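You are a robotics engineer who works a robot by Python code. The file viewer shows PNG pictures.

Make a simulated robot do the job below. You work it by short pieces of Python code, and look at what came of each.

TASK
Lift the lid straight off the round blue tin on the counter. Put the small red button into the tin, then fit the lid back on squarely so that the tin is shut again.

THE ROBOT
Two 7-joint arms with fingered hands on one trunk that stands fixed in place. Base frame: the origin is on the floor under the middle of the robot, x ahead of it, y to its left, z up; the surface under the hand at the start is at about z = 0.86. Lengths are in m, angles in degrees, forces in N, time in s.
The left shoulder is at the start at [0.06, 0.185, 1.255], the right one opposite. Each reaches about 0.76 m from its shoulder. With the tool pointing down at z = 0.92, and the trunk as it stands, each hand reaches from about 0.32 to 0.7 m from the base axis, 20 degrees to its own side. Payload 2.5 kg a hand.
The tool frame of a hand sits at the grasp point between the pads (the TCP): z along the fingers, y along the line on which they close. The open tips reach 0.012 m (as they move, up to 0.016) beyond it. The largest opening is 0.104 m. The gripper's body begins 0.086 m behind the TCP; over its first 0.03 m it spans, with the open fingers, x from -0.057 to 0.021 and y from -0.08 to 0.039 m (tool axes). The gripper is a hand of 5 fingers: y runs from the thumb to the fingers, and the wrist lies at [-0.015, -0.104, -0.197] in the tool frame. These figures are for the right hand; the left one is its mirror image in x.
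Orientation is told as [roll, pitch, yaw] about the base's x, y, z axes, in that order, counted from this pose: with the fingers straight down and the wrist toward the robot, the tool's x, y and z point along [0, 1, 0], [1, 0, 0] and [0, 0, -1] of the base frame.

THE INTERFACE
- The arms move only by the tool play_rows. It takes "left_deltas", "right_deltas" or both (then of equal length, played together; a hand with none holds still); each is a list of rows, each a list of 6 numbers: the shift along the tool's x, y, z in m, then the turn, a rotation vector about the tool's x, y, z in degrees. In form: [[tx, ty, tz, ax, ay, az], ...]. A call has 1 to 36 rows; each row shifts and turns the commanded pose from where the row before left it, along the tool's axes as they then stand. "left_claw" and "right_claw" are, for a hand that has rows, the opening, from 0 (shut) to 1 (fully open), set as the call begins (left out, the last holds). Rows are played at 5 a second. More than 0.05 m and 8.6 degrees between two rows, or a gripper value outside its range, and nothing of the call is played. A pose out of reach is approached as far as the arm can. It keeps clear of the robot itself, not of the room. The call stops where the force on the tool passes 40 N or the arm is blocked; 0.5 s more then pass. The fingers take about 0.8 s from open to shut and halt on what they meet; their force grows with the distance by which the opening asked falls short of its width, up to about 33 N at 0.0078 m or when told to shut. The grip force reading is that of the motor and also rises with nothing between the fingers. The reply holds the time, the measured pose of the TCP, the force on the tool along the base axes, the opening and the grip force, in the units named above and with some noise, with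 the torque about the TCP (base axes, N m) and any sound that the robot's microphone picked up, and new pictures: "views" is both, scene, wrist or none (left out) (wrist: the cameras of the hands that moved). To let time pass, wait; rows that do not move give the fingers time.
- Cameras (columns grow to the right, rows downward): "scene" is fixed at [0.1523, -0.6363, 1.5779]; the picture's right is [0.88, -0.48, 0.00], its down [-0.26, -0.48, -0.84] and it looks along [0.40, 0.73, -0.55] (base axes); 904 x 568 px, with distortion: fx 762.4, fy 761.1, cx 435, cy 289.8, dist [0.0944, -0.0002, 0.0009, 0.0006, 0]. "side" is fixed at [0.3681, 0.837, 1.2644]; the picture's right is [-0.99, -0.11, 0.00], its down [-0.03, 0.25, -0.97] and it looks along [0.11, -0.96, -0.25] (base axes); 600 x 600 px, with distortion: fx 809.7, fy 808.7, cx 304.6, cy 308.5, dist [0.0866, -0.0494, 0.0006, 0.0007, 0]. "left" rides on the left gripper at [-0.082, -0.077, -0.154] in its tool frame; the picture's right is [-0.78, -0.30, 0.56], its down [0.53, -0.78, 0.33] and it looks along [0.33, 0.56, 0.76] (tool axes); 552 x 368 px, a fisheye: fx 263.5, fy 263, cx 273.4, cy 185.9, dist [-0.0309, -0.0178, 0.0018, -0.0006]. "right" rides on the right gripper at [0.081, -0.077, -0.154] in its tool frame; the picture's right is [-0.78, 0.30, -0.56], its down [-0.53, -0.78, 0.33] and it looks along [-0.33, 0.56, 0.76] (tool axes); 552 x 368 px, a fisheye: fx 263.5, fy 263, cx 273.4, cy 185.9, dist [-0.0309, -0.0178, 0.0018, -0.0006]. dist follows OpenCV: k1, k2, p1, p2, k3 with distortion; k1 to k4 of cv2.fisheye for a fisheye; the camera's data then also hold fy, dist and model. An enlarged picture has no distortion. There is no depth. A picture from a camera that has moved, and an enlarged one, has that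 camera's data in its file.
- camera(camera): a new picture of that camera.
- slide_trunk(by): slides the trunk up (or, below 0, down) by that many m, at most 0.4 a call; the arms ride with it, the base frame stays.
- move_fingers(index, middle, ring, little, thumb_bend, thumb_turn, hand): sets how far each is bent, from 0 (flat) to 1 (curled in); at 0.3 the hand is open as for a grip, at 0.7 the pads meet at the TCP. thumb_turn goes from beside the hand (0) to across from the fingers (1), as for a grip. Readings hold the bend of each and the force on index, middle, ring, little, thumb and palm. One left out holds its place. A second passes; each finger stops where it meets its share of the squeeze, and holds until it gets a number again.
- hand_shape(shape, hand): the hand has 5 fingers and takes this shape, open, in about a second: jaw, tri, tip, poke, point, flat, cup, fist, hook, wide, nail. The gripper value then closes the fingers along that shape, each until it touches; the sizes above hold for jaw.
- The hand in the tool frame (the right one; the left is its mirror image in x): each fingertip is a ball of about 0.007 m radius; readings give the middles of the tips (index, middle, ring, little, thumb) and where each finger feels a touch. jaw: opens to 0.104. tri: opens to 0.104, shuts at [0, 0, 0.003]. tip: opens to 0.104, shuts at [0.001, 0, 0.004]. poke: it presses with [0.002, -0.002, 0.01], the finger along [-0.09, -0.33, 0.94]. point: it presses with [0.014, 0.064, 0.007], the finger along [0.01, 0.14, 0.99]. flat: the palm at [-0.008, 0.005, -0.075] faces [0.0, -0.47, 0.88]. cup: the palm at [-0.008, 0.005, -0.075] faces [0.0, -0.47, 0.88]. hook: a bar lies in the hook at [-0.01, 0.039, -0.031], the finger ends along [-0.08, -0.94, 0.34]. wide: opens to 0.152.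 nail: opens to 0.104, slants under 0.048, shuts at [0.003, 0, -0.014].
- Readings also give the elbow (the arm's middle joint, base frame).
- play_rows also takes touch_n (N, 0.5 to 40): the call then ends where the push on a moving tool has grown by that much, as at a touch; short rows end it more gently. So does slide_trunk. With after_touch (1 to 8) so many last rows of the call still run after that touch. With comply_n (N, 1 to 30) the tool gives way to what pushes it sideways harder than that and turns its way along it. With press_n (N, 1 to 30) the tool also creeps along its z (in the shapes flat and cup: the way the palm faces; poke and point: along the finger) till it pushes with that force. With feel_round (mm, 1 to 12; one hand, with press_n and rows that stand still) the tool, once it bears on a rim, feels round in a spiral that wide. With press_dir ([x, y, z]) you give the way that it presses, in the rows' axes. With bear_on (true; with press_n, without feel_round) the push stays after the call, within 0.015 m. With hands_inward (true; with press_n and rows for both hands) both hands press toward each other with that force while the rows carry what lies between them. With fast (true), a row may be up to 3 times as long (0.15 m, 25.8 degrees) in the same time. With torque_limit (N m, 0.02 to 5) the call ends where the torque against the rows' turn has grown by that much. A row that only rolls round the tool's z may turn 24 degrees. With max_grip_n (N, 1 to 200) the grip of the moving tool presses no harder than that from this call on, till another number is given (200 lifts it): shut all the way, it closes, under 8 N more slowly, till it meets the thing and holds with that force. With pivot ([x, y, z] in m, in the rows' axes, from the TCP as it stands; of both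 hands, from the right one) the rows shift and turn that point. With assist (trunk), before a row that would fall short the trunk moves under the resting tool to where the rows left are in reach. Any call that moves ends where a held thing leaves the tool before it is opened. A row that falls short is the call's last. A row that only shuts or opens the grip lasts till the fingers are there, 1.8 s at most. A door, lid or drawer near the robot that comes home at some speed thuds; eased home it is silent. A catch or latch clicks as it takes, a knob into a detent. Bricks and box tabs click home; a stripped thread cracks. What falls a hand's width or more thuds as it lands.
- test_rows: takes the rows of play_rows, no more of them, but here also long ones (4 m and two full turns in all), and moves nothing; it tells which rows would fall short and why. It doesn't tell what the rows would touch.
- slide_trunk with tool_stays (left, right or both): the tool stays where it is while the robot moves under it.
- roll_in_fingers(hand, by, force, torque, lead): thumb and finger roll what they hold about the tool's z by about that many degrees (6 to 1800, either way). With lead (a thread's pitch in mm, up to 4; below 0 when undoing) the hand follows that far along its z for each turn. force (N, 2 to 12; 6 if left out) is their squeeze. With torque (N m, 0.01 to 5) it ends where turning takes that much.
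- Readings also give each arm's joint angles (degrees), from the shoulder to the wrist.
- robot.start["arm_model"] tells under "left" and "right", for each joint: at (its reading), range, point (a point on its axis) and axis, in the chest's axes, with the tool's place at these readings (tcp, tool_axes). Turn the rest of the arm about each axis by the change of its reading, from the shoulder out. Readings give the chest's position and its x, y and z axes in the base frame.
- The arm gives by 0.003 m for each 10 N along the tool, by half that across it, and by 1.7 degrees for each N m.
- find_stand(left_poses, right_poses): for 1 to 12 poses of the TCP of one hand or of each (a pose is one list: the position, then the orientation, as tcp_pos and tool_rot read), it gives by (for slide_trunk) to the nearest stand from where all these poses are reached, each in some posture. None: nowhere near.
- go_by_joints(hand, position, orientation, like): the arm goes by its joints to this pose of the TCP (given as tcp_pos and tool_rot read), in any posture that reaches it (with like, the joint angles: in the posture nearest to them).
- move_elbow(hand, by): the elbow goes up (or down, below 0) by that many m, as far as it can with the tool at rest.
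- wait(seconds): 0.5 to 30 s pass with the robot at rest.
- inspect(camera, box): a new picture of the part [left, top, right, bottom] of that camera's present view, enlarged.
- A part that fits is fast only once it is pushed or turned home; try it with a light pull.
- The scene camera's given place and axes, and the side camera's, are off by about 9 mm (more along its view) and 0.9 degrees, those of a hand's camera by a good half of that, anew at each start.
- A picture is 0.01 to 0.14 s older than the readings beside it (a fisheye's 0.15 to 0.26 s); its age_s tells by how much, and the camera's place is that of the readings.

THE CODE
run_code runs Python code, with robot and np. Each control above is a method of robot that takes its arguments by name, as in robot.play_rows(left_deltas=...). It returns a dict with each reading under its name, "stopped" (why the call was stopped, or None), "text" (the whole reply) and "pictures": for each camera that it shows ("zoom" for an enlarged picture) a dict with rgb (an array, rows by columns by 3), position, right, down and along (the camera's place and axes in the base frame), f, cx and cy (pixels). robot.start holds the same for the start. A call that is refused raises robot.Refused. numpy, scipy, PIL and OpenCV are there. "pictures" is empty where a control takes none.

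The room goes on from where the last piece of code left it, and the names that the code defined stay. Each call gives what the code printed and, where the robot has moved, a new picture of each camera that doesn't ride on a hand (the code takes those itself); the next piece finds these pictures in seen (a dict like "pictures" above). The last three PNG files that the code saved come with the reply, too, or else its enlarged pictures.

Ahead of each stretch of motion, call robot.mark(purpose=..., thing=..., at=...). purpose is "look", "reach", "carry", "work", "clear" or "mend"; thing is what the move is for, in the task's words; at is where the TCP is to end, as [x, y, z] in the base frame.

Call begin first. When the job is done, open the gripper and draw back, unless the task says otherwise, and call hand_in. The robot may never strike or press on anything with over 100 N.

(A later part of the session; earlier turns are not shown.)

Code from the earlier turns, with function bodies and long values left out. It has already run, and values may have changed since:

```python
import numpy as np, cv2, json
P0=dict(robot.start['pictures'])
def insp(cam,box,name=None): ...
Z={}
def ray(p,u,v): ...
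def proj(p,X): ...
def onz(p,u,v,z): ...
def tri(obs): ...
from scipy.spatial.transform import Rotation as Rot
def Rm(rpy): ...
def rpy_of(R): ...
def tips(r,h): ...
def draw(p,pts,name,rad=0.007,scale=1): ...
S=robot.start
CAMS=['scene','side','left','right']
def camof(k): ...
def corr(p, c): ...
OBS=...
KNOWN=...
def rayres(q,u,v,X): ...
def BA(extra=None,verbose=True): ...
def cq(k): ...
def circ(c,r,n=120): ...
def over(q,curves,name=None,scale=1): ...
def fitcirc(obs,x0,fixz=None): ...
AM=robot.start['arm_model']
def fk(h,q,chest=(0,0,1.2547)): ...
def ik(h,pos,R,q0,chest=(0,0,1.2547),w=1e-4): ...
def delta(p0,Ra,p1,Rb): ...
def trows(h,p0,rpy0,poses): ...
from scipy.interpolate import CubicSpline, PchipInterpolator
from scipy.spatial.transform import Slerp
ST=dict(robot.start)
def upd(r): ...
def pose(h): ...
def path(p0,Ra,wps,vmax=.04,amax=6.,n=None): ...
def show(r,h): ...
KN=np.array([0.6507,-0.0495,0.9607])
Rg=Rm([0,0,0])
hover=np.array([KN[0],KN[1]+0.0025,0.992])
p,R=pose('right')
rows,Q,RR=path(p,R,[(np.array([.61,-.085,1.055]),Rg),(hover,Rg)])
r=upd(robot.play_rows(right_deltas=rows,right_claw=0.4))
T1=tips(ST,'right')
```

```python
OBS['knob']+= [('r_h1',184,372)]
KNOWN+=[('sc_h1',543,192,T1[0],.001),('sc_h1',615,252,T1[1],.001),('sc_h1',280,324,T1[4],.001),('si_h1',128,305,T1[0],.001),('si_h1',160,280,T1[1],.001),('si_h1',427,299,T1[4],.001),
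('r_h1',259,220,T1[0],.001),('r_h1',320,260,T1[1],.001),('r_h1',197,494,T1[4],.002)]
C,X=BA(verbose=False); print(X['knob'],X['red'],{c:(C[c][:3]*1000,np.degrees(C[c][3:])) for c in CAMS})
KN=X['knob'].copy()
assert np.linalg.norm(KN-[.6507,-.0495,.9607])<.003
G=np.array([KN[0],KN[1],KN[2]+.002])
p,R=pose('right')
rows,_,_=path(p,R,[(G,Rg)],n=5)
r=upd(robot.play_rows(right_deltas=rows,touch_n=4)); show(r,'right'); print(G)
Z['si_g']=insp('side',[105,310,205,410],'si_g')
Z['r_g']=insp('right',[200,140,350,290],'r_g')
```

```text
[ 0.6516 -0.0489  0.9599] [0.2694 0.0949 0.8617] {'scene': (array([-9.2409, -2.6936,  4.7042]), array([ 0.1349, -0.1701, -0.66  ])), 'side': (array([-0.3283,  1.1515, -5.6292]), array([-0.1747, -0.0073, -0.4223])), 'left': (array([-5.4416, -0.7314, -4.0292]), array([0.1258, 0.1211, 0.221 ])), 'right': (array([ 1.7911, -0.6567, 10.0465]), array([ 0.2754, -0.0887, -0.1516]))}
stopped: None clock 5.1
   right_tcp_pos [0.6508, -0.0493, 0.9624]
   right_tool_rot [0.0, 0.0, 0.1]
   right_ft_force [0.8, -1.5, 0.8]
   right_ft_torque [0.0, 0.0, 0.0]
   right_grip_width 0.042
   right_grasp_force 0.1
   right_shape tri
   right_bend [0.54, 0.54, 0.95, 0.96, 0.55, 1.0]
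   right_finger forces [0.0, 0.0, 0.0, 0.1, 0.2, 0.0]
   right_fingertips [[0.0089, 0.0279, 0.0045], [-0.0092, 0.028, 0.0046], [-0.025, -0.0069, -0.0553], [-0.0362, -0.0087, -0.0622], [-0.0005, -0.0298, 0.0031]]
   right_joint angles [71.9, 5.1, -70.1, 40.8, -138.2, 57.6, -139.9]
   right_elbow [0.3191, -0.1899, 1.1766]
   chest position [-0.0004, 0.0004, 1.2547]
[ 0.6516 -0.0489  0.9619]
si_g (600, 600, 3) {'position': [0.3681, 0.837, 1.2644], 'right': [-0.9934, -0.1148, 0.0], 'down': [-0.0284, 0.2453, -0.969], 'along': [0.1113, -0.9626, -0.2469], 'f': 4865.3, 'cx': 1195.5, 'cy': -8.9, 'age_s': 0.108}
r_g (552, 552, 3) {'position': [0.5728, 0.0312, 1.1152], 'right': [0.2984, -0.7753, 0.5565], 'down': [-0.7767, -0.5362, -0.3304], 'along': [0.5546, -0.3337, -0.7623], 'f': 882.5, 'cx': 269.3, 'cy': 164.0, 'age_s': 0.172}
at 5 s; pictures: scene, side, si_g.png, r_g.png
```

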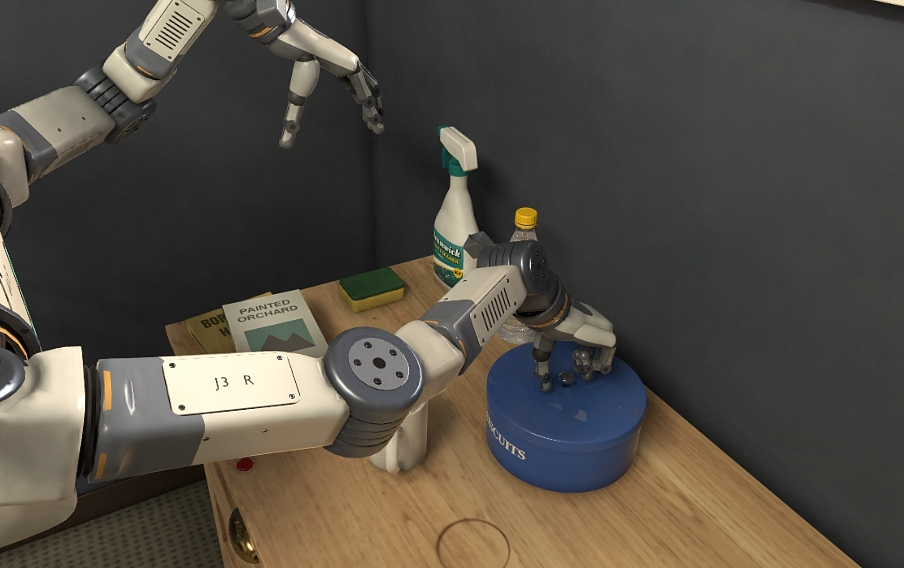

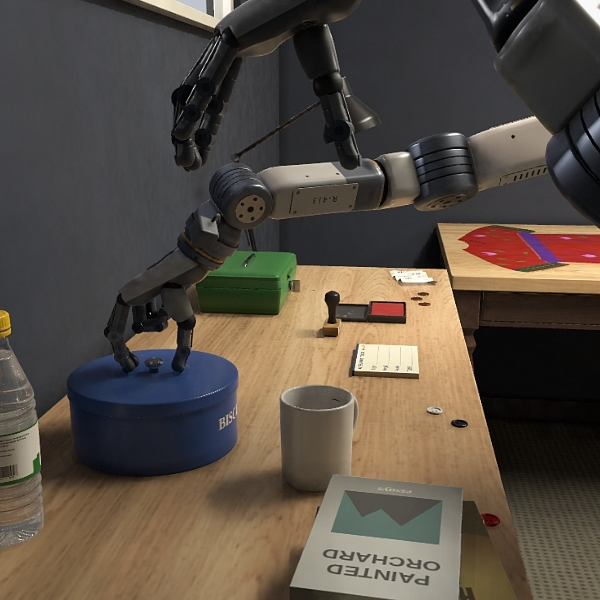

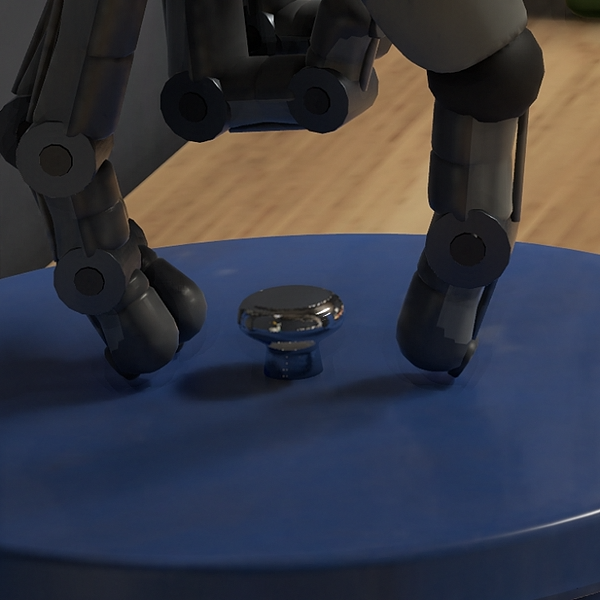

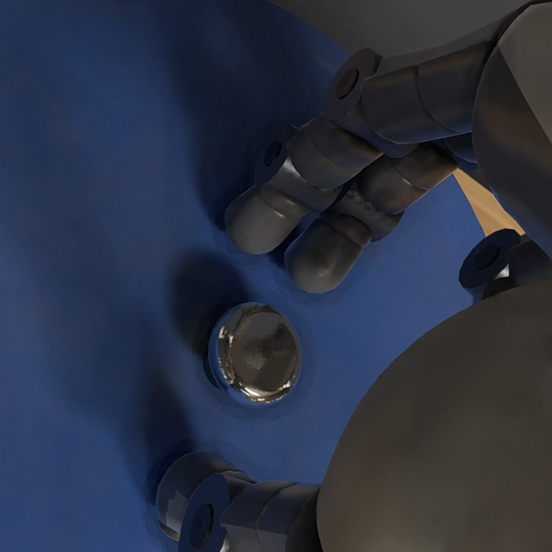

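```python
Z0=[0.]*6
r=upd(robot.play_rows(right_deltas=[Z0],right_claw=0.0,max_grip_n=20)); print(r['text'])
GRIP=dict(ST)
Z['si_g2']=insp('side',[105,310,205,410],'si_g2')
Z['r_g2']=insp('right',[200,140,350,290],'r_g2')
Z['si_ref']=insp('side',[55,320,255,490],'si_ref')
Z['sc_ref']=insp('scene',[470,320,670,510])
REFr=robot.camera(camera='right')['pictures']['right']
```

```text
clock: 6.0
left_tcp_pos: [0.4655, 0.2254, 1.2234]
left_tool_rot: [0.0, 0.0, 0.0]
left_ft_force: [-0.2, -0.1, 0.3]
left_mean force: [0.19, -0.09, -0.01]
left_ft_torque: [-0.01, 0.0, -0.03]
left_grip_width: 0.1036
left_grasp_force: 0.1
left_shape: jaw
left_bend: [0.3, 0.3, 0.3, 0.3, 0.3, 0.97]
left_finger forces: [0.0, 0.0, 0.0, 0.0, 0.0, 0.0]
left_fingertips: [[-0.0061, 0.0574, 0.0022], [0.011, 0.0579, 0.0044], [0.0289, 0.0595, 0.0002], [0.0432, 0.0571, -0.0188], [0.0004, -0.0587, 0.0021]]
left_joint angles: [81.6, 51.3, -40.7, 106.9, 66.8, -107.0, 40.1]
left_elbow: [0.2371, 0.3867, 1.2455]
right_tcp_pos: [0.6507, -0.0494, 0.9627]
right_tool_rot: [0.0, 0.0, 0.1]
right_ft_force: [0.6, 0.2, -0.4]
right_mean force: [-0.03, -0.08, 0.07]
right_ft_torque: [0.01, 0.0, -0.01]
right_grip_width: 0.0253
right_grasp_force: 0.0
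right_shape: tri
right_bend: [0.61, 0.61, 0.95, 0.96, 0.6, 1.0]
right_finger forces: [0.1, 0.0, 0.0, 0.0, 0.3, 0.0]
right_fingertips: [[0.009, 0.0173, 0.0043], [-0.0092, 0.0186, 0.0041], [-0.025, -0.0069, -0.0553], [-0.0362, -0.0087, -0.0622], [-0.0004, -0.0199, 0.0038]]
right_joint angles: [71.9, 5.1, -70.1, 40.9, -138.2, 57.7, -139.9]
right_elbow: [0.3191, -0.1899, 1.1766]
right joints allow a turn about the tool's z of: [30.0, -20.0]
trunk travel left (down, up): [-0.65, 0.29]
chest position: [-0.0005, 0.0004, 1.2547]
chest axes: [[1.0, 0.0, 0.0001], [0.0, 1.0, 0.0], [-0.0001, 0.0, 1.0]]
si_g2 (600, 600, 3) {'position': [0.3681, 0.837, 1.2644], 'right': [-0.9934, -0.1148, 0.0], 'down': [-0.0284, 0.2453, -0.969], 'along': [0.1113, -0.9626, -0.2469], 'f': 4865.3, 'cx': 1195.5, 'cy': -8.9, 'age_s': 0.093}
r_g2 (552, 552, 3) {'position': [0.5728, 0.0311, 1.1156], 'right': [0.2982, -0.7755, 0.5564], 'down': [-0.777, -0.5358, -0.3304], 'along': [0.5544, -0.3339, -0.7624], 'f': 882.5, 'cx': 269.3, 'cy': 164.0, 'age_s': 0.157}
si_ref (600, 600, 3) {'position': [0.3681, 0.837, 1.2644], 'right': [-0.9934, -0.1148, 0.0], 'down': [-0.0284, 0.2453, -0.969], 'along': [0.1113, -0.9626, -0.2469], 'f': 2448.6, 'cx': 749.3, 'cy': 9.2, 'age_s': 0.093}
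None (571, 904, 3) {'position': [0.1523, -0.6363, 1.5779], 'right': [0.8767, -0.4811, 0.0], 'down': [-0.2633, -0.4798, -0.837], 'along': [0.4027, 0.7337, -0.5473], 'f': 2305.2, 'cx': 47.5, 'cy': -90.6, 'age_s': 0.098}
at 6 s; pictures: scene, side, si_g2.png, r_g2.png, si_ref.png
```

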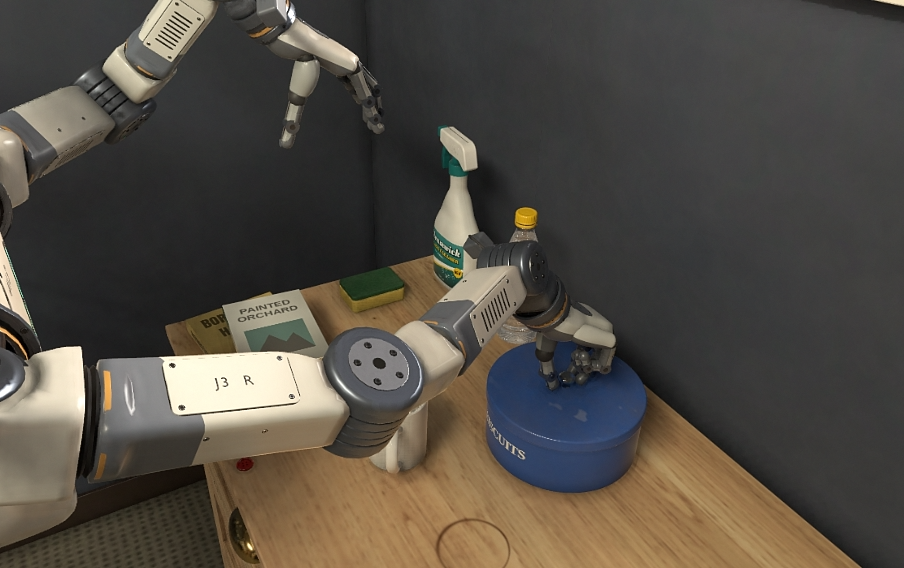

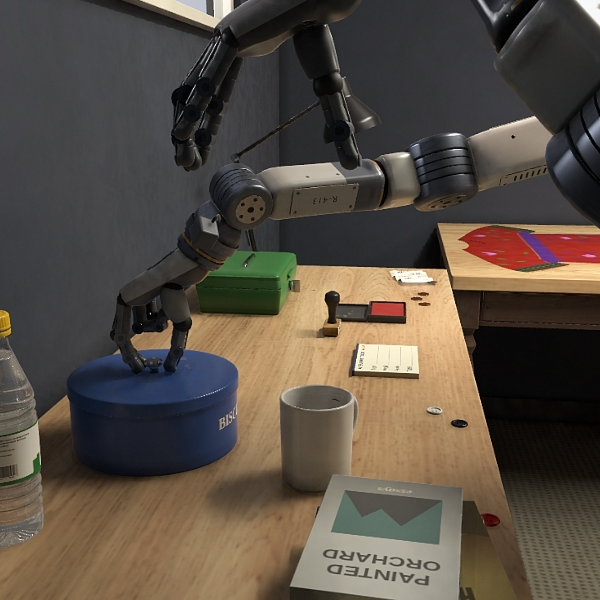

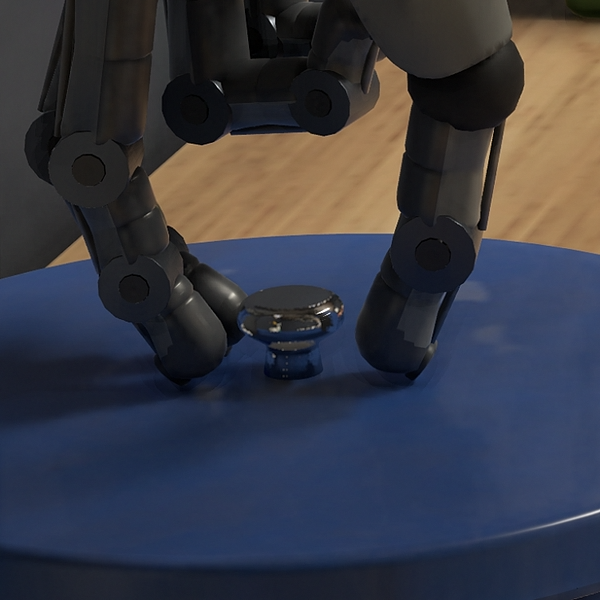

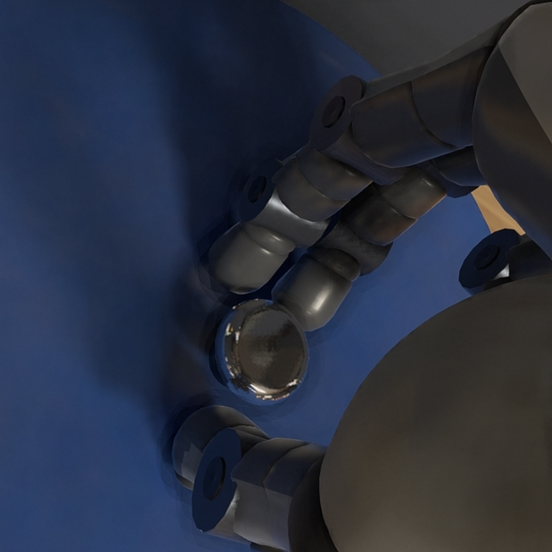

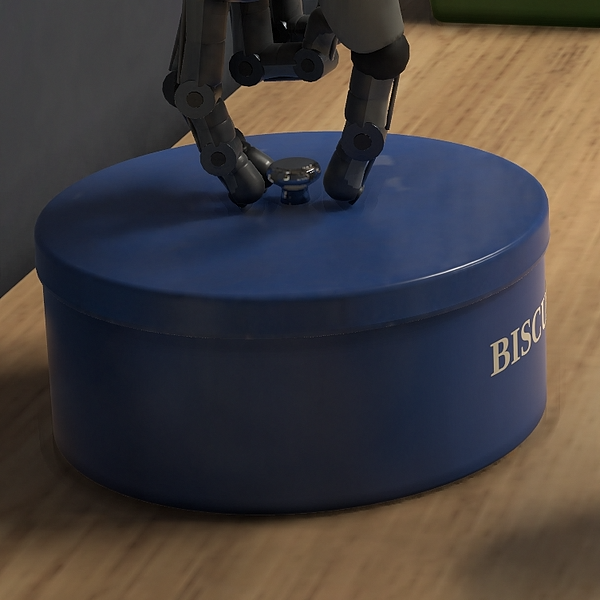

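```python
r=upd(robot.wait(seconds=0.6)); show(r,'right')
Z['si_g2']=insp('side',[105,310,205,410],'si_g2')
Z['r_g2']=insp('right',[200,140,350,290],'r_g2')
```

```text
stopped: None clock 6.8
   right_tcp_pos [0.6507, -0.0493, 0.9623]
   right_tool_rot [0.0, 0.1, 0.1]
   right_ft_force [0.2, 0.9, -0.1]
   right_mean force [0.33, -0.28, 0.23]
   right_ft_torque [0.02, -0.04, 0.03]
   right_grip_width 0.0144
   right_grasp_force 14.3
   right_shape tri
   right_bend [0.66, 0.65, 0.96, 0.97, 0.64, 1.0]
   right_finger forces [4.8, 4.2, 0.0, 0.1, 9.8, 0.0]
   right_fingertips [[0.009, 0.0115, 0.0038], [-0.0093, 0.0143, 0.0025], [-0.0259, -0.0067, -0.0573], [-0.0358, -0.0082, -0.0631], [0.0008, -0.0135, 0.0022]]
   right_touch [[0.0065, 0.0111, 0.0046], [-0.0065, 0.0107, 0.0011], None, None, [0.0008, -0.011, 0.0031]]
   right_joint angles [71.9, 5.1, -70.1, 40.8, -138.1, 57.6, -139.9]
   right_elbow [0.3191, -0.1899, 1.1766]
   chest position [-0.0003, 0.0004, 1.2547]
si_g2 (600, 600, 3) {'position': [0.3681, 0.837, 1.2644], 'right': [-0.9934, -0.1148, 0.0], 'down': [-0.0284, 0.2453, -0.969], 'along': [0.1113, -0.9626, -0.2469], 'f': 4865.3, 'cx': 1195.5, 'cy': -8.9, 'age_s': 0.096}
r_g2 (552, 552, 3) {'position': [0.5729, 0.0312, 1.1152], 'right': [0.2986, -0.7756, 0.5561], 'down': [-0.7773, -0.5358, -0.3298], 'along': [0.5537, -0.3339, -0.7629], 'f': 882.5, 'cx': 269.3, 'cy': 164.0, 'age_s': 0.16}
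at 7 s; pictures: scene, side, si_g2.png, r_g2.png
```

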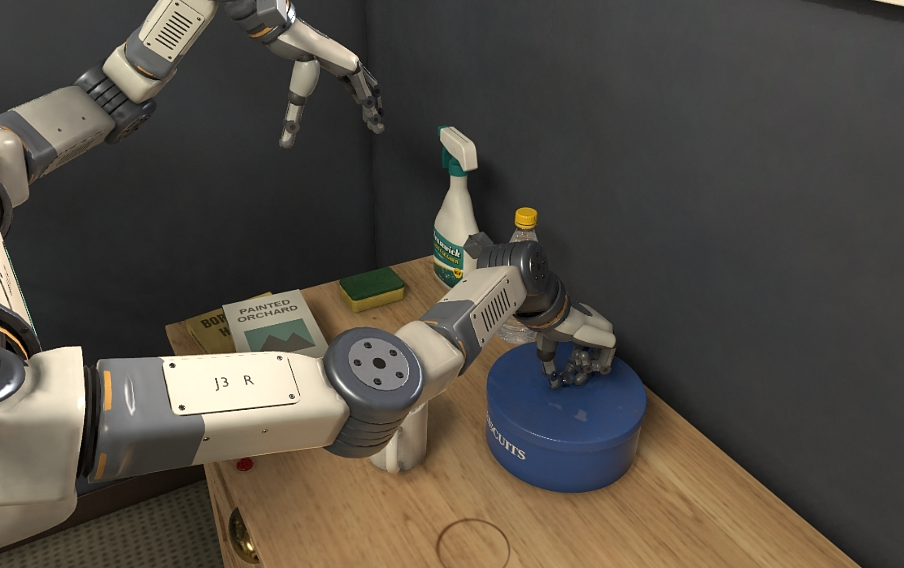

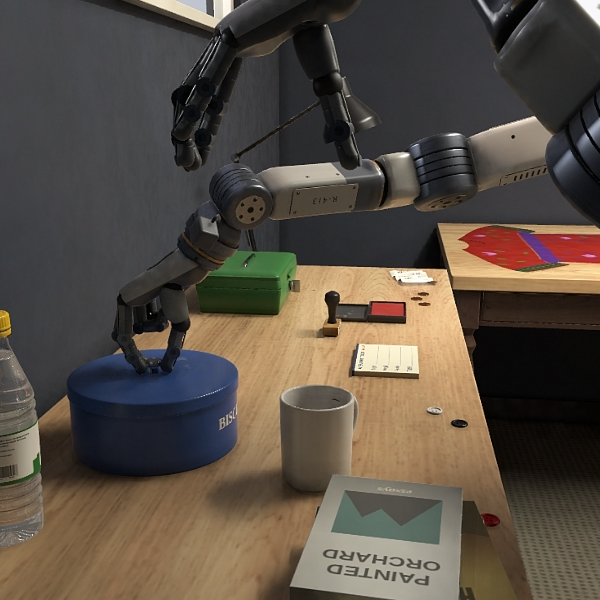

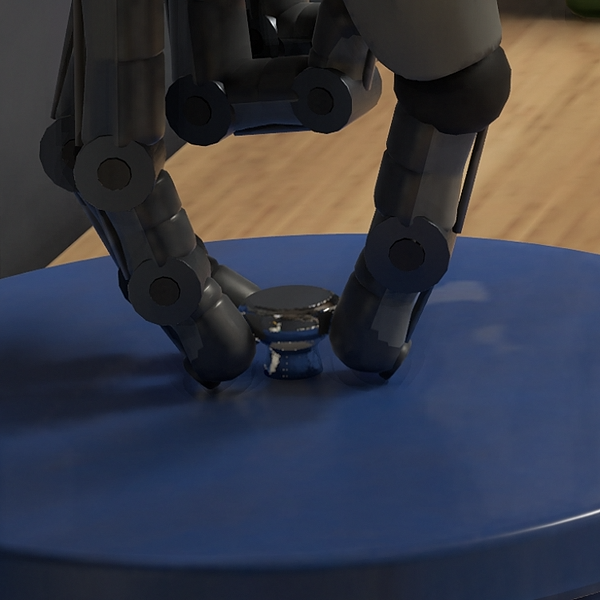

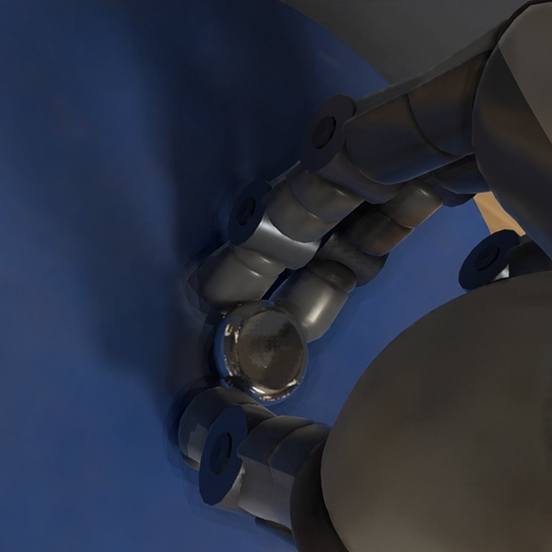

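```python
GRIP=dict(ST)
Z['r_ref']=Z['r_g2']; REFr=robot.camera(camera='right')['pictures']['right']
Z['r_refw']=insp('right',[110,60,440,368])
robot.mark(purpose='work',thing='lid of the round blue tin',at=[0.6507,-0.0493,0.9923])
r=upd(robot.play_rows(right_deltas=[[0,0,-d,0,0,0] for d in(.002,.003,.004,.005,.005,.006,.005)])); print(r['text'].split('right_tcp_pos')[1])
Z['si_l1']=insp('side',[55,320,255,490],'si_l1')
Z['sc_l1']=insp('scene',[470,320,670,510],'sc_l1')
```

```text
None (552, 552, 3) {'position': [0.5729, 0.0312, 1.1152], 'right': [0.2986, -0.7756, 0.5561], 'down': [-0.7773, -0.5358, -0.3298], 'along': [0.5537, -0.3339, -0.7629], 'f': 277.6, 'cx': 271.4, 'cy': 211.4, 'age_s': 0.16}
: [0.6511, -0.0494, 0.9909]
right_tool_rot: [0.0, 0.1, 0.0]
right_ft_force: [0.3, -0.1, -1.1]
right_ft_torque: [0.01, 0.03, 0.0]
right_grip_width: 0.0123
right_grasp_force: 19.7
right_shape: tri
right_bend: [0.67, 0.66, 1.0, 1.0, 0.64, 1.0]
right_finger forces: [11.8, 11.4, 0.0, 0.0, 20.2, 0.1]
right_fingertips: [[0.008, 0.0112, 0.0042], [-0.0106, 0.0125, 0.0033], [-0.0252, -0.0037, -0.0659], [-0.0371, -0.0049, -0.0699], [-0.0001, -0.0128, 0.0013]]
right_touch: [[0.0056, 0.0103, 0.0036], [-0.0091, 0.0102, 0.0019], -, -, [-0.0001, -0.0103, 0.0027]]
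right_joint angles: [74.6, 6.3, -69.5, 43.6, -136.6, 61.4, -140.2]
right_elbow: [0.3203, -0.1972, 1.1885]
right joints allow a turn about the tool's z of: [30.0, -20.0]
trunk travel left (down, up): [-0.65, 0.29]
chest position: [-0.0003, 0.0004, 1.2547]
chest axes: [[1.0, 0.0, -0.0001], [0.0, 1.0, 0.0], [0.0001, 0.0, 1.0]]
heard: pop
si_l1 (600, 600, 3) {'position': [0.3681, 0.837, 1.2644], 'right': [-0.9934, -0.1148, 0.0], 'down': [-0.0284, 0.2453, -0.969], 'along': [0.1113, -0.9626, -0.2469], 'f': 2448.6, 'cx': 749.3, 'cy': 9.2, 'age_s': 0.105}
sc_l1 (571, 904, 3) {'position': [0.1523, -0.6363, 1.5779], 'right': [0.8767, -0.4811, 0.0], 'down': [-0.2633, -0.4798, -0.837], 'along': [0.4027, 0.7337, -0.5473], 'f': 2305.2, 'cx': 47.5, 'cy': -90.6, 'age_s': 0.11}
at 9 s; pictures: scene, side, si_l1.png, sc_l1.png
```

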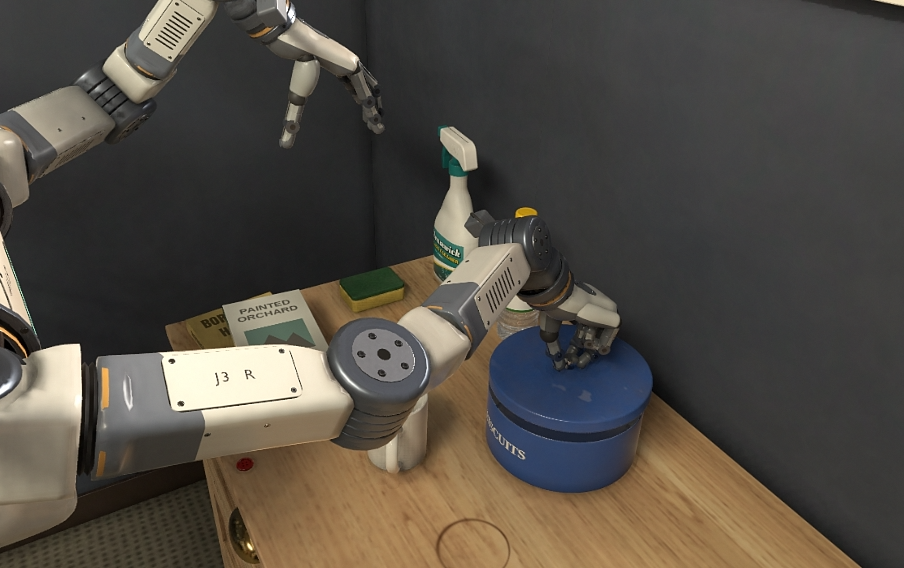

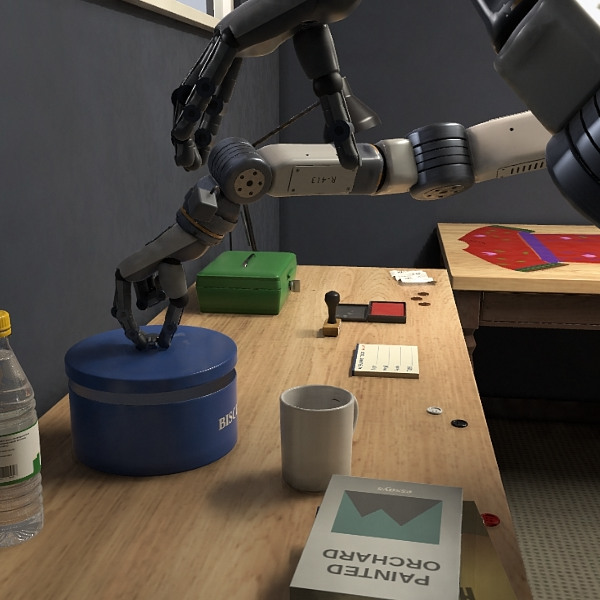

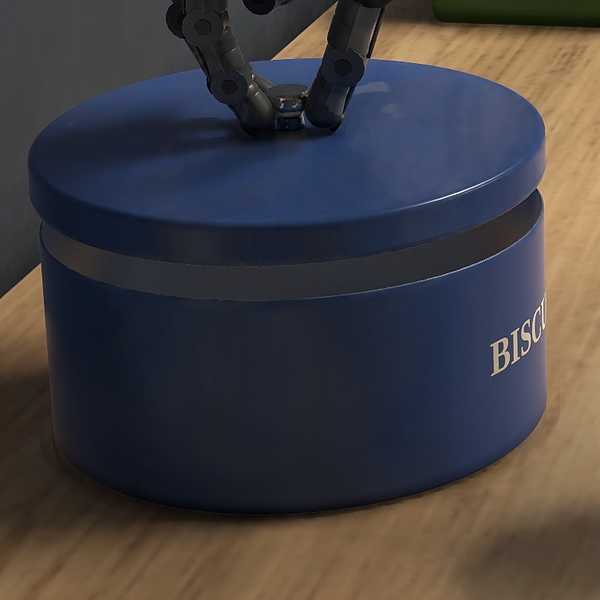

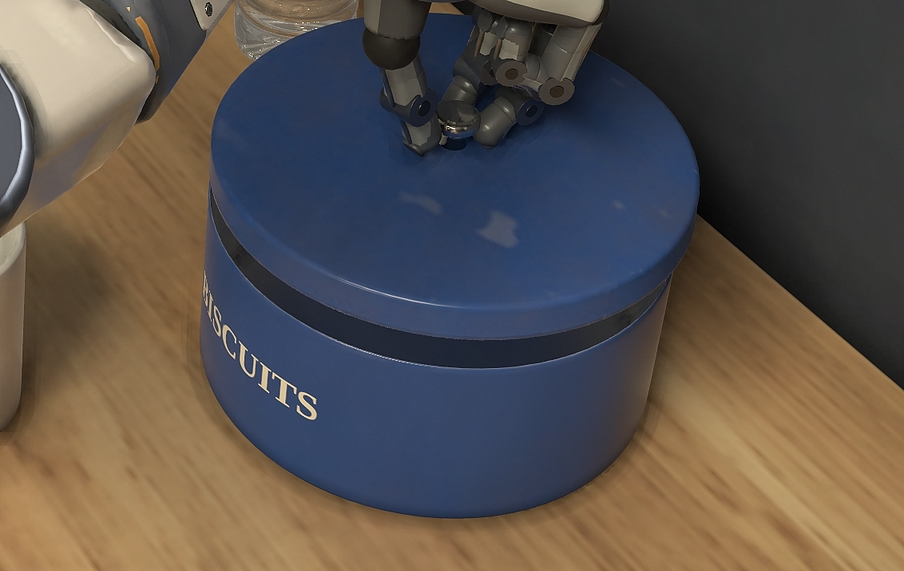

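```python
HOV=dict(ST); HOVr=robot.camera(camera='right')['pictures']['right']
Z['r_hov']=insp('right',[200,140,350,290]); Z['r_hovw']=insp('right',[110,60,440,368])
qs=corr(P0['side'],C['side'])
print('cash box',onz(qs,200,313,.861),onz(qs,280,315,.861),'stamp',onz(qs,330,336,.861))
p,R=pose('right')
PARK=np.array([.635,-.30,1.01])
rows,_,_=path(p,R,[(np.array([.650,-.075,1.008]),Rg),(PARK,Rg)],vmax=.035)
t=robot.test_rows(right_deltas=rows)['text']; print(len(rows),t)
assert 'every row' in t
robot.mark(purpose='carry',thing='lid of the round blue tin (held aside)',at=PARK.tolist())
r=upd(robot.play_rows(right_deltas=rows)); show(r,'right')
Z['r_in']=insp('right',[20,60,250,290],'r_in')
Z['l_in']=insp('left',[370,55,510,175],'l_in')
```

```text
None (552, 552, 3) {'position': [0.5759, 0.0319, 1.1456], 'right': [0.2971, -0.7757, 0.5568], 'down': [-0.7771, -0.5354, -0.331], 'along': [0.5548, -0.3343, -0.7618], 'f': 882.5, 'cx': 269.3, 'cy': 164.0, 'age_s': 0.169}
None (552, 552, 3) {'position': [0.5759, 0.0319, 1.1456], 'right': [0.2971, -0.7757, 0.5568], 'down': [-0.7771, -0.5354, -0.331], 'along': [0.5548, -0.3343, -0.7618], 'f': 277.6, 'cx': 271.4, 'cy': 211.4, 'age_s': 0.169}
cash box [ 0.7448 -0.6471  0.861 ] [ 0.5888 -0.6543  0.861 ] stamp [ 0.4805 -0.5246  0.861 ]
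10 every row is in reach
right fingertips at the last pose, as now bent (base frame): [[0.646, -0.291, 1.007], [0.648, -0.309, 1.008], [0.631, -0.324, 1.076], [0.63, -0.336, 1.08], [0.622, -0.299, 1.008]]
stopped: None clock 10.9
   right_tcp_pos [0.635, -0.2995, 1.0119]
   right_tool_rot [0.1, 0.0, 0.1]
   right_ft_force [-0.2, -0.3, -1.2]
   right_ft_torque [0.02, 0.01, 0.04]
   right_grip_width 0.0121
   right_grasp_force 20.1
   right_shape tri
   right_bend [0.68, 0.66, 1.0, 1.0, 0.65, 1.0]
   right_finger forces [10.0, 10.8, 0.1, 0.1, 20.3, 0.0]
   right_fingertips [[0.0095, 0.0111, 0.0036], [-0.0106, 0.0125, 0.0033], [-0.0252, -0.0037, -0.0659], [-0.0371, -0.0049, -0.0699], [-0.0001, -0.0128, 0.0013]]
   right_touch [[0.0058, 0.0098, 0.0039], [-0.0092, 0.0099, 0.002], None, None, [0.0005, -0.0102, 0.0012]]
   right_joint angles [72.4, 39.7, -63.2, 53.9, -117.1, 57.7, -167.9]
   right_elbow [0.2745, -0.3437, 1.1967]
   chest position [-0.0003, 0.0003, 1.2547]
r_in (552, 552, 3) {'position': [0.5581, -0.2197, 1.1657], 'right': [0.2982, -0.7746, 0.5577], 'down': [-0.7748, -0.5376, -0.3325], 'along': [0.5574, -0.333, -0.7606], 'f': 189.6, 'cx': 406.5, 'cy': 406.5, 'age_s': 0.183}
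l_in (552, 552, 3) {'position': [0.3879, 0.1441, 1.3789], 'right': [-0.2957, -0.7762, -0.5568], 'down': [-0.7772, 0.5344, -0.3323], 'along': [0.5554, 0.3345, -0.7613], 'f': 424.0, 'cx': -163.9, 'cy': 483.4, 'age_s': 0.2}
at 11 s; pictures: scene, side, r_in.png, l_in.png
```

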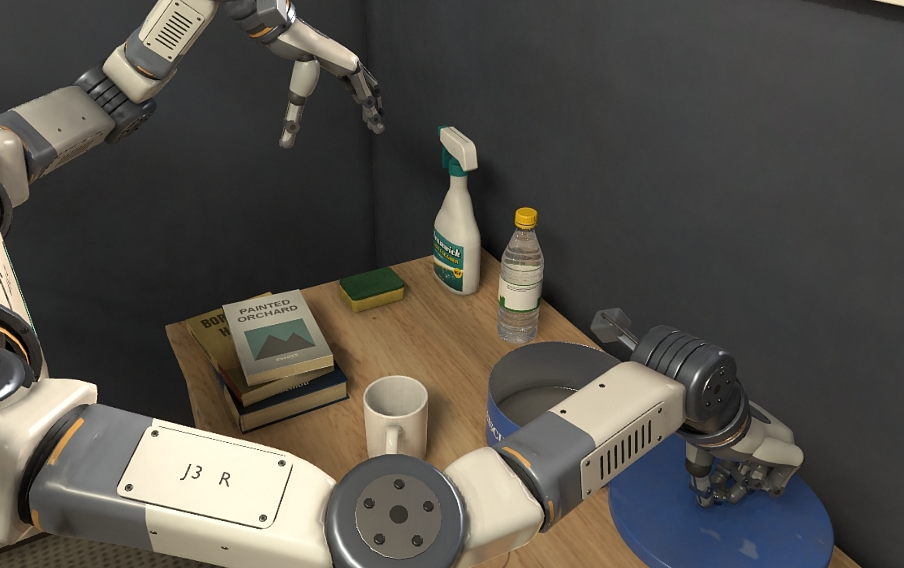

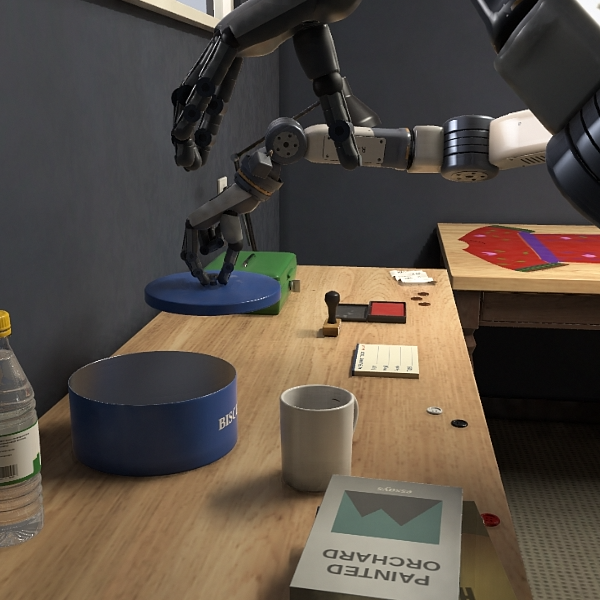

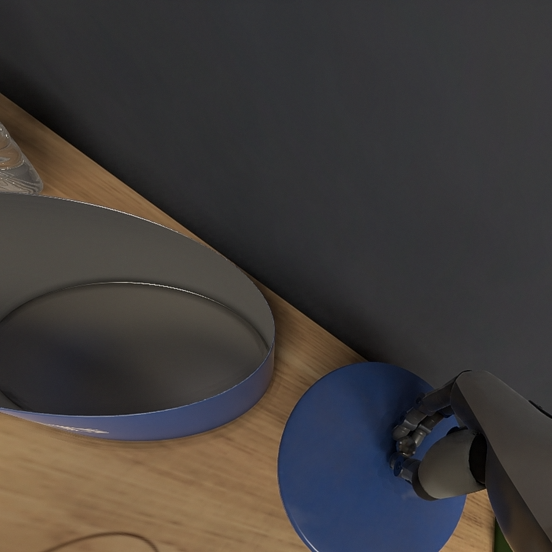

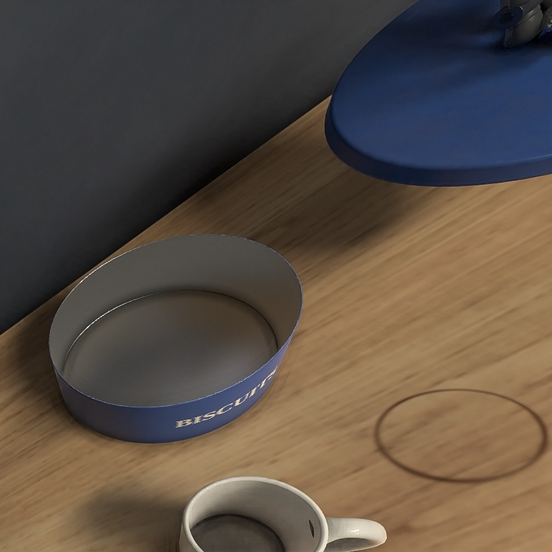

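```python
B=X['red'].copy(); print(B)
p,R=pose('left')
for yaw in(-40,-50,-60,-70):
    Rb=Rm([0,0,yaw])
    wps=[(np.array([.40,.125,1.09]),Rm([0,0,yaw*.5])),(np.array([.315,.088,.965]),Rm([0,0,yaw*.92])),(np.array([B[0],B[1],.888]),Rb)]
    rows,Q,RR=path(p,R,wps)
    print(yaw,len(rows),robot.test_rows(left_deltas=rows+[[0,0,.025,0,0,0]])['text'].split('\n')[0])
    q=np.array(ST['left_joint angles'])
    out=[]
    for a,b in zip(Q,RR):
        q,e,an=ik('left',a,b,q); out.append(q)
    print(np.array(out)[[3,6,8,10,-1]].round(0))
```

```text
[0.2694 0.0949 0.8617]
-40 14 every row is in reach
[[  73.   52.  -42.  119.   67. -101.   44.]
 [  60.   53.  -46.  132.   60.  -90.   46.]
 [  50.   55.  -52.  140.   51.  -82.   45.]
 [  38.   58.  -59.  143.   39.  -72.   42.]
 [  20.   63.  -69.  140.   14.  -55.   42.]]
-50 14 every row is in reach
[[  73.   52.  -41.  118.   68. -100.   42.]
 [  59.   55.  -45.  131.   63.  -87.   40.]
 [  48.   57.  -50.  138.   56.  -78.   36.]
 [  38.   60.  -57.  141.   46.  -66.   30.]
 [  20.   64.  -66.  138.   26.  -49.   27.]]
-60 15 every row is in reach
[[  73.   52.  -41.  117.   69. -100.   40.]
 [  60.   55.  -43.  128.   67.  -88.   35.]
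 [  51.   57.  -46.  134.   64.  -78.   29.]
 [  42.   60.  -52.  138.   58.  -68.   22.]
 [  21.   65.  -64.  135.   39.  -45.    9.]]
-70 17 every row is in reach
[[  74.   52.  -40.  115.   69. -101.   38.]
 [  63.   54.  -41.  125.   70.  -89.   32.]
 [  56.   56.  -43.  129.   69.  -81.   26.]
 [  48.   58.  -46.  133.   68.  -73.   18.]
 [  23.   64.  -62.  132.   53.  -45.   -9.]]
at 11 s; pictures: scene, side
```

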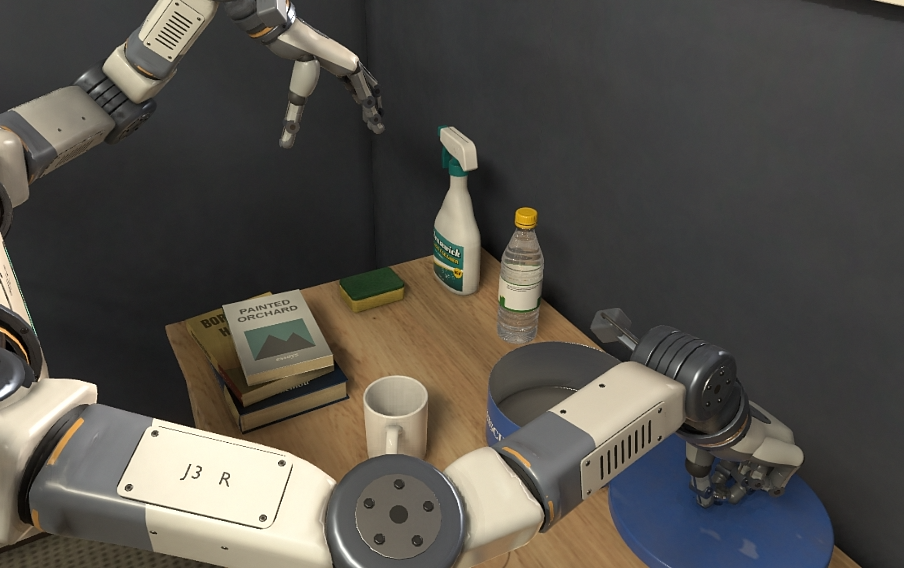

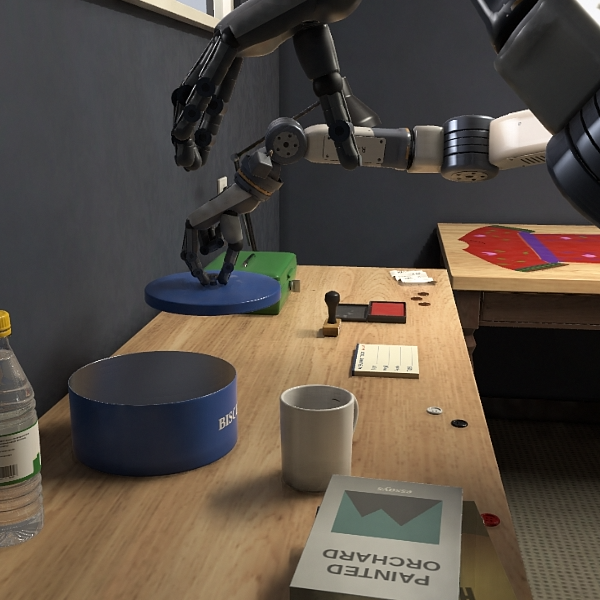

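```python
yaw=-55; Rb=Rm([0,0,yaw])
robot.mark(purpose='reach',thing='small red button',at=[float(B[0]),float(B[1]),0.86])
r=upd(robot.hand_shape(shape='nail',hand='left')); print(r['left_fingertips'])
p,R=pose('left')
off=Rb@np.array([-.003,0,0])
wps=[(np.array([.40,.125,1.09]),Rm([0,0,yaw*.5])),(np.array([.315,.088,.965]),Rm([0,0,yaw*.92])),(np.array([B[0],B[1],.882])-off,Rb)]
rows,Q,RR=path(p,R,wps)
t=robot.test_rows(left_deltas=rows)['text']; assert 'every row' in t
r=upd(robot.play_rows(left_deltas=rows,left_claw=0.31)); show(r,'left'); print(r['right_tcp_pos'],r['right_grasp_force'])
T2=tips(ST,'left'); print(T2)
Z['sc_b1']=insp('scene',[185,415,305,491]); draw(cq('sc_b1'),np.vstack([T2[[0,4]],B]),'sc_b1')
Z['l_b1']=insp('left',[200,140,350,290]); draw(cq('l_b1'),np.vstack([T2[[0,4]],B]),'l_b1')
Z['si_b1']=insp('side',[435,440,535,540]); draw(cq('si_b1'),np.vstack([T2[[0,4]],B]),'si_b1')
for k in('sc_b1','l_b1','si_b1'): print(k,proj(cq(k),np.vstack([T2[[0,4]],B])).round(0).tolist())
```

```text
[[-0.0006, 0.0576, 0.0029], [0.0089, -0.0034, -0.0427], [0.0246, -0.008, -0.0519], [0.0356, -0.0088, -0.0562], [0.0004, -0.0587, 0.0021]]
stopped: None clock 15.1
   left_tcp_pos [0.2703, 0.0967, 0.8838]
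   left_tool_rot [0.0, 0.2, -55.1]
   left_ft_force [0.4, 0.1, -0.6]
   left_ft_torque [0.01, -0.02, 0.01]
   left_grip_width 0.0317
   left_grasp_force 0.1
   left_shape nail
   left_bend [0.7, 0.93, 0.95, 0.96, 0.5, 1.0]
   left_finger forces [0.0, 0.0, 0.0, 0.1, 0.0, 0.1]
   left_fingertips [[-0.0026, 0.0234, -0.0137], [0.0089, -0.0028, -0.0472], [0.0246, -0.0076, -0.0551], [0.0368, -0.008, -0.0618], [-0.0024, -0.0243, -0.0153]]
   left_joint angles [24.2, 65.6, -68.4, 136.1, 32.4, -45.5, 19.7]
   left_elbow [0.1219, 0.4235, 1.1382]
   right_touch [[0.0058, 0.01, 0.0041], [-0.0095, 0.0106, 0.0026], None, None, [0.0004, -0.0098, 0.0023]]
   chest position [0.0009, -0.0009, 1.2503]
[0.6351, -0.2991, 1.0118] 20.4
[[0.2816 0.076  0.8974]
 [0.2761 0.104  0.931 ]
 [0.2862 0.1169 0.9389]
 [0.296  0.1241 0.9456]
 [0.2545 0.1152 0.8992]]
None (571, 904, 3) {'position': [0.1523, -0.6363, 1.5779], 'right': [0.8767, -0.4811, 0.0], 'down': [-0.2633, -0.4798, -0.837], 'along': [0.4027, 0.7337, -0.5473], 'f': 5739.6, 'cx': 1866.6, 'cy': -932.0, 'age_s': 0.112}
None (552, 552, 3) {'position': [0.1577, 0.1136, 1.0369], 'right': [-0.8068, -0.2, -0.5559], 'down': [-0.0078, 0.9445, -0.3285], 'along': [0.5908, -0.2607, -0.7635], 'f': 882.5, 'cx': 269.3, 'cy': 164.0, 'age_s': 0.22}
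None (600, 600, 3) {'position': [0.3681, 0.837, 1.2644], 'right': [-0.9934, -0.1148, 0.0], 'down': [-0.0284, 0.2453, -0.969], 'along': [0.1113, -0.9626, -0.2469], 'f': 4897.2, 'cx': -780.8, 'cy': -789.0, 'age_s': 0.107}
sc_b1 [[530.0, 262.0], [299.0, 160.0], [451.0, 368.0]]
l_b1 [[225.0, 212.0], [288.0, 415.0], [338.0, 334.0]]
si_b1 [[250.0, 221.0], [445.0, 331.0], [322.0, 474.0]]
at 15 s; pictures: scene, side, sc_b1.png, l_b1.png, si_b1.png
```

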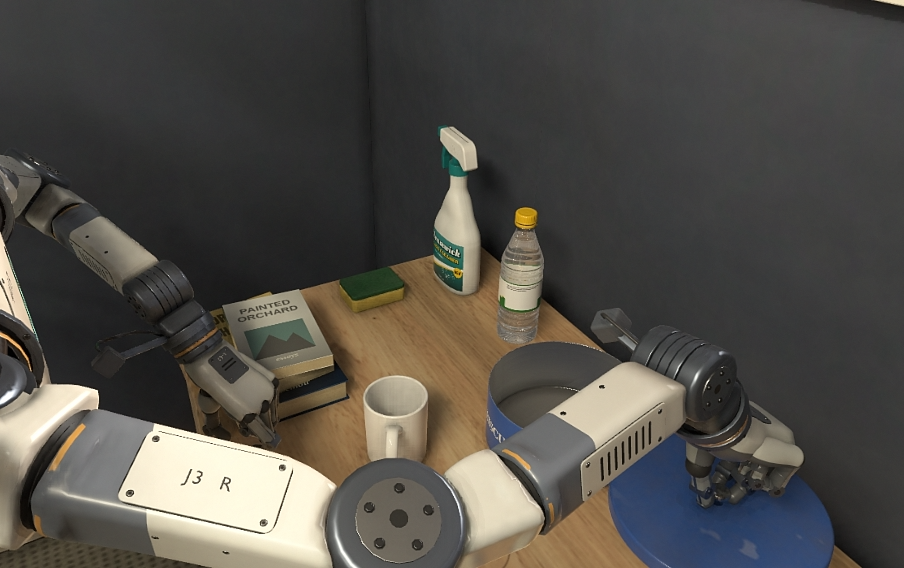

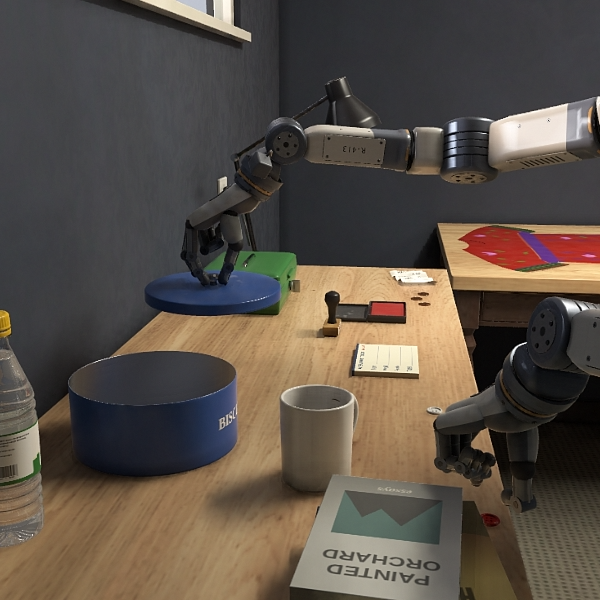

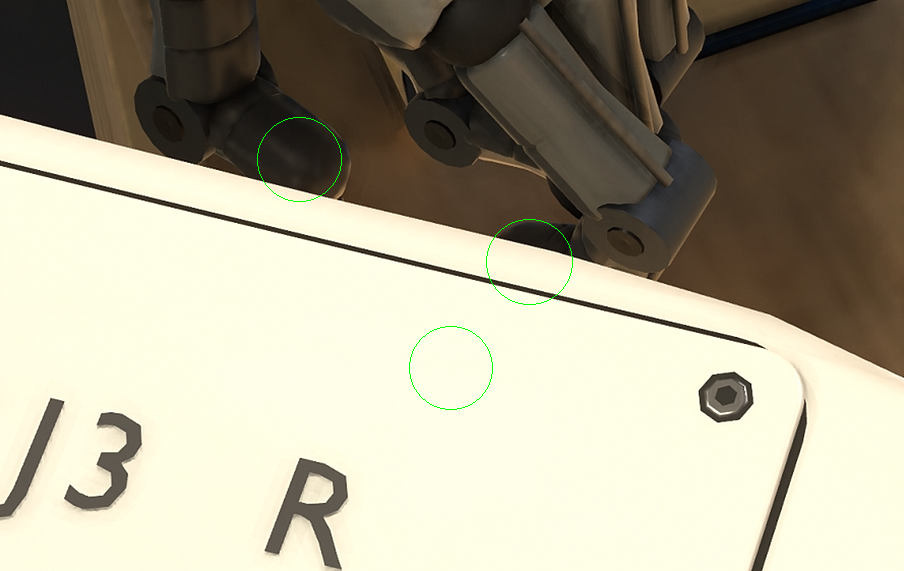

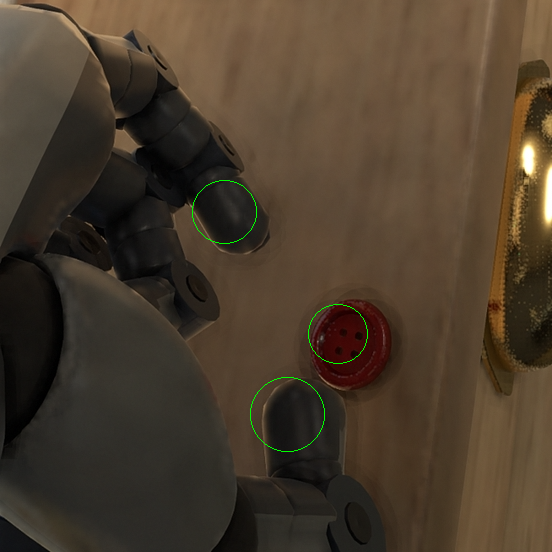

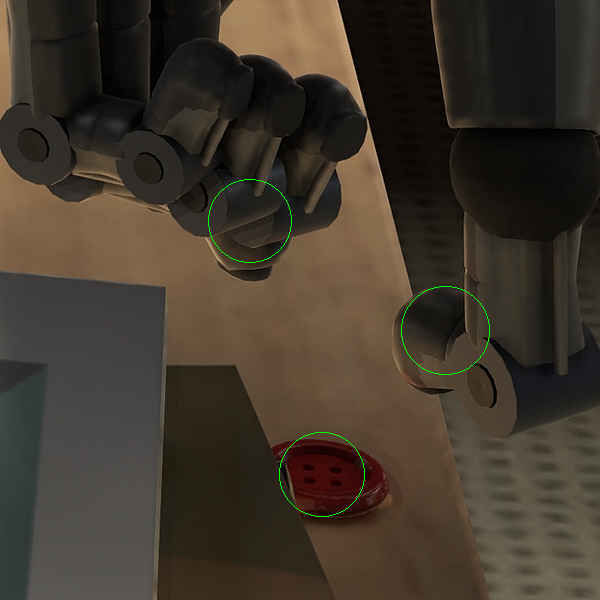

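```python
OBS['red']+=[('l_b1',348.5,343)]
KNOWN+=[('l_b1',233,218,T2[0],.001),('l_b1',304,420,T2[4],.001),('si_b1',437,338,T2[4],.001),('sc_b1',303,160,T2[4],.001)]
C,X=BA(verbose=False); print(X['knob'],X['red'],X['knot'],{c:(C[c][:3]*1000,np.degrees(C[c][3:])) for c in CAMS})
for k in('l_b1','si_b1'): print(k,proj(cq(k),np.vstack([T2[[0,4]],X['red']])).round(0).tolist())
print('mid tips',T2[[0,4]].mean(0))
print(fitcirc([(cq('l_b1'),[(352,299),(380,311),(392,343),(378,376),(345,390),(318,375),(311,345),(325,312)])],[.27,.095,.862,.01],fixz=X['red'][2]))
```

```text
[ 0.6515 -0.0487  0.9597] [0.2684 0.0958 0.8618] [0.5457 0.3134 0.8602] {'scene': (array([-9.397 , -2.9553,  3.1417]), array([ 0.1392, -0.1748, -0.5717])), 'side': (array([-1.4469,  1.1579, -7.8386]), array([-0.1657,  0.0797, -0.4805])), 'left': (array([-7.7096, -2.2051, -3.6687]), array([-0.0406,  0.3257,  0.3576])), 'right': (array([ 1.7723, -1.0994,  9.2408]), array([ 0.1721, -0.0834, -0.1682]))}
l_b1 [[232.0, 216.0], [297.0, 420.0], [347.0, 342.0]]
si_b1 [[245.0, 220.0], [440.0, 329.0], [323.0, 475.0]]
mid tips [0.268  0.0956 0.8983]
(array([0.2676, 0.0963, 0.862 , 0.0107]), array([-0. , -0.1,  0.2, -0.1, -0.1,  0.2, -0. , -0. ,  0. ]))
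at 15 s; pictures: none, as the robot has not moved
```

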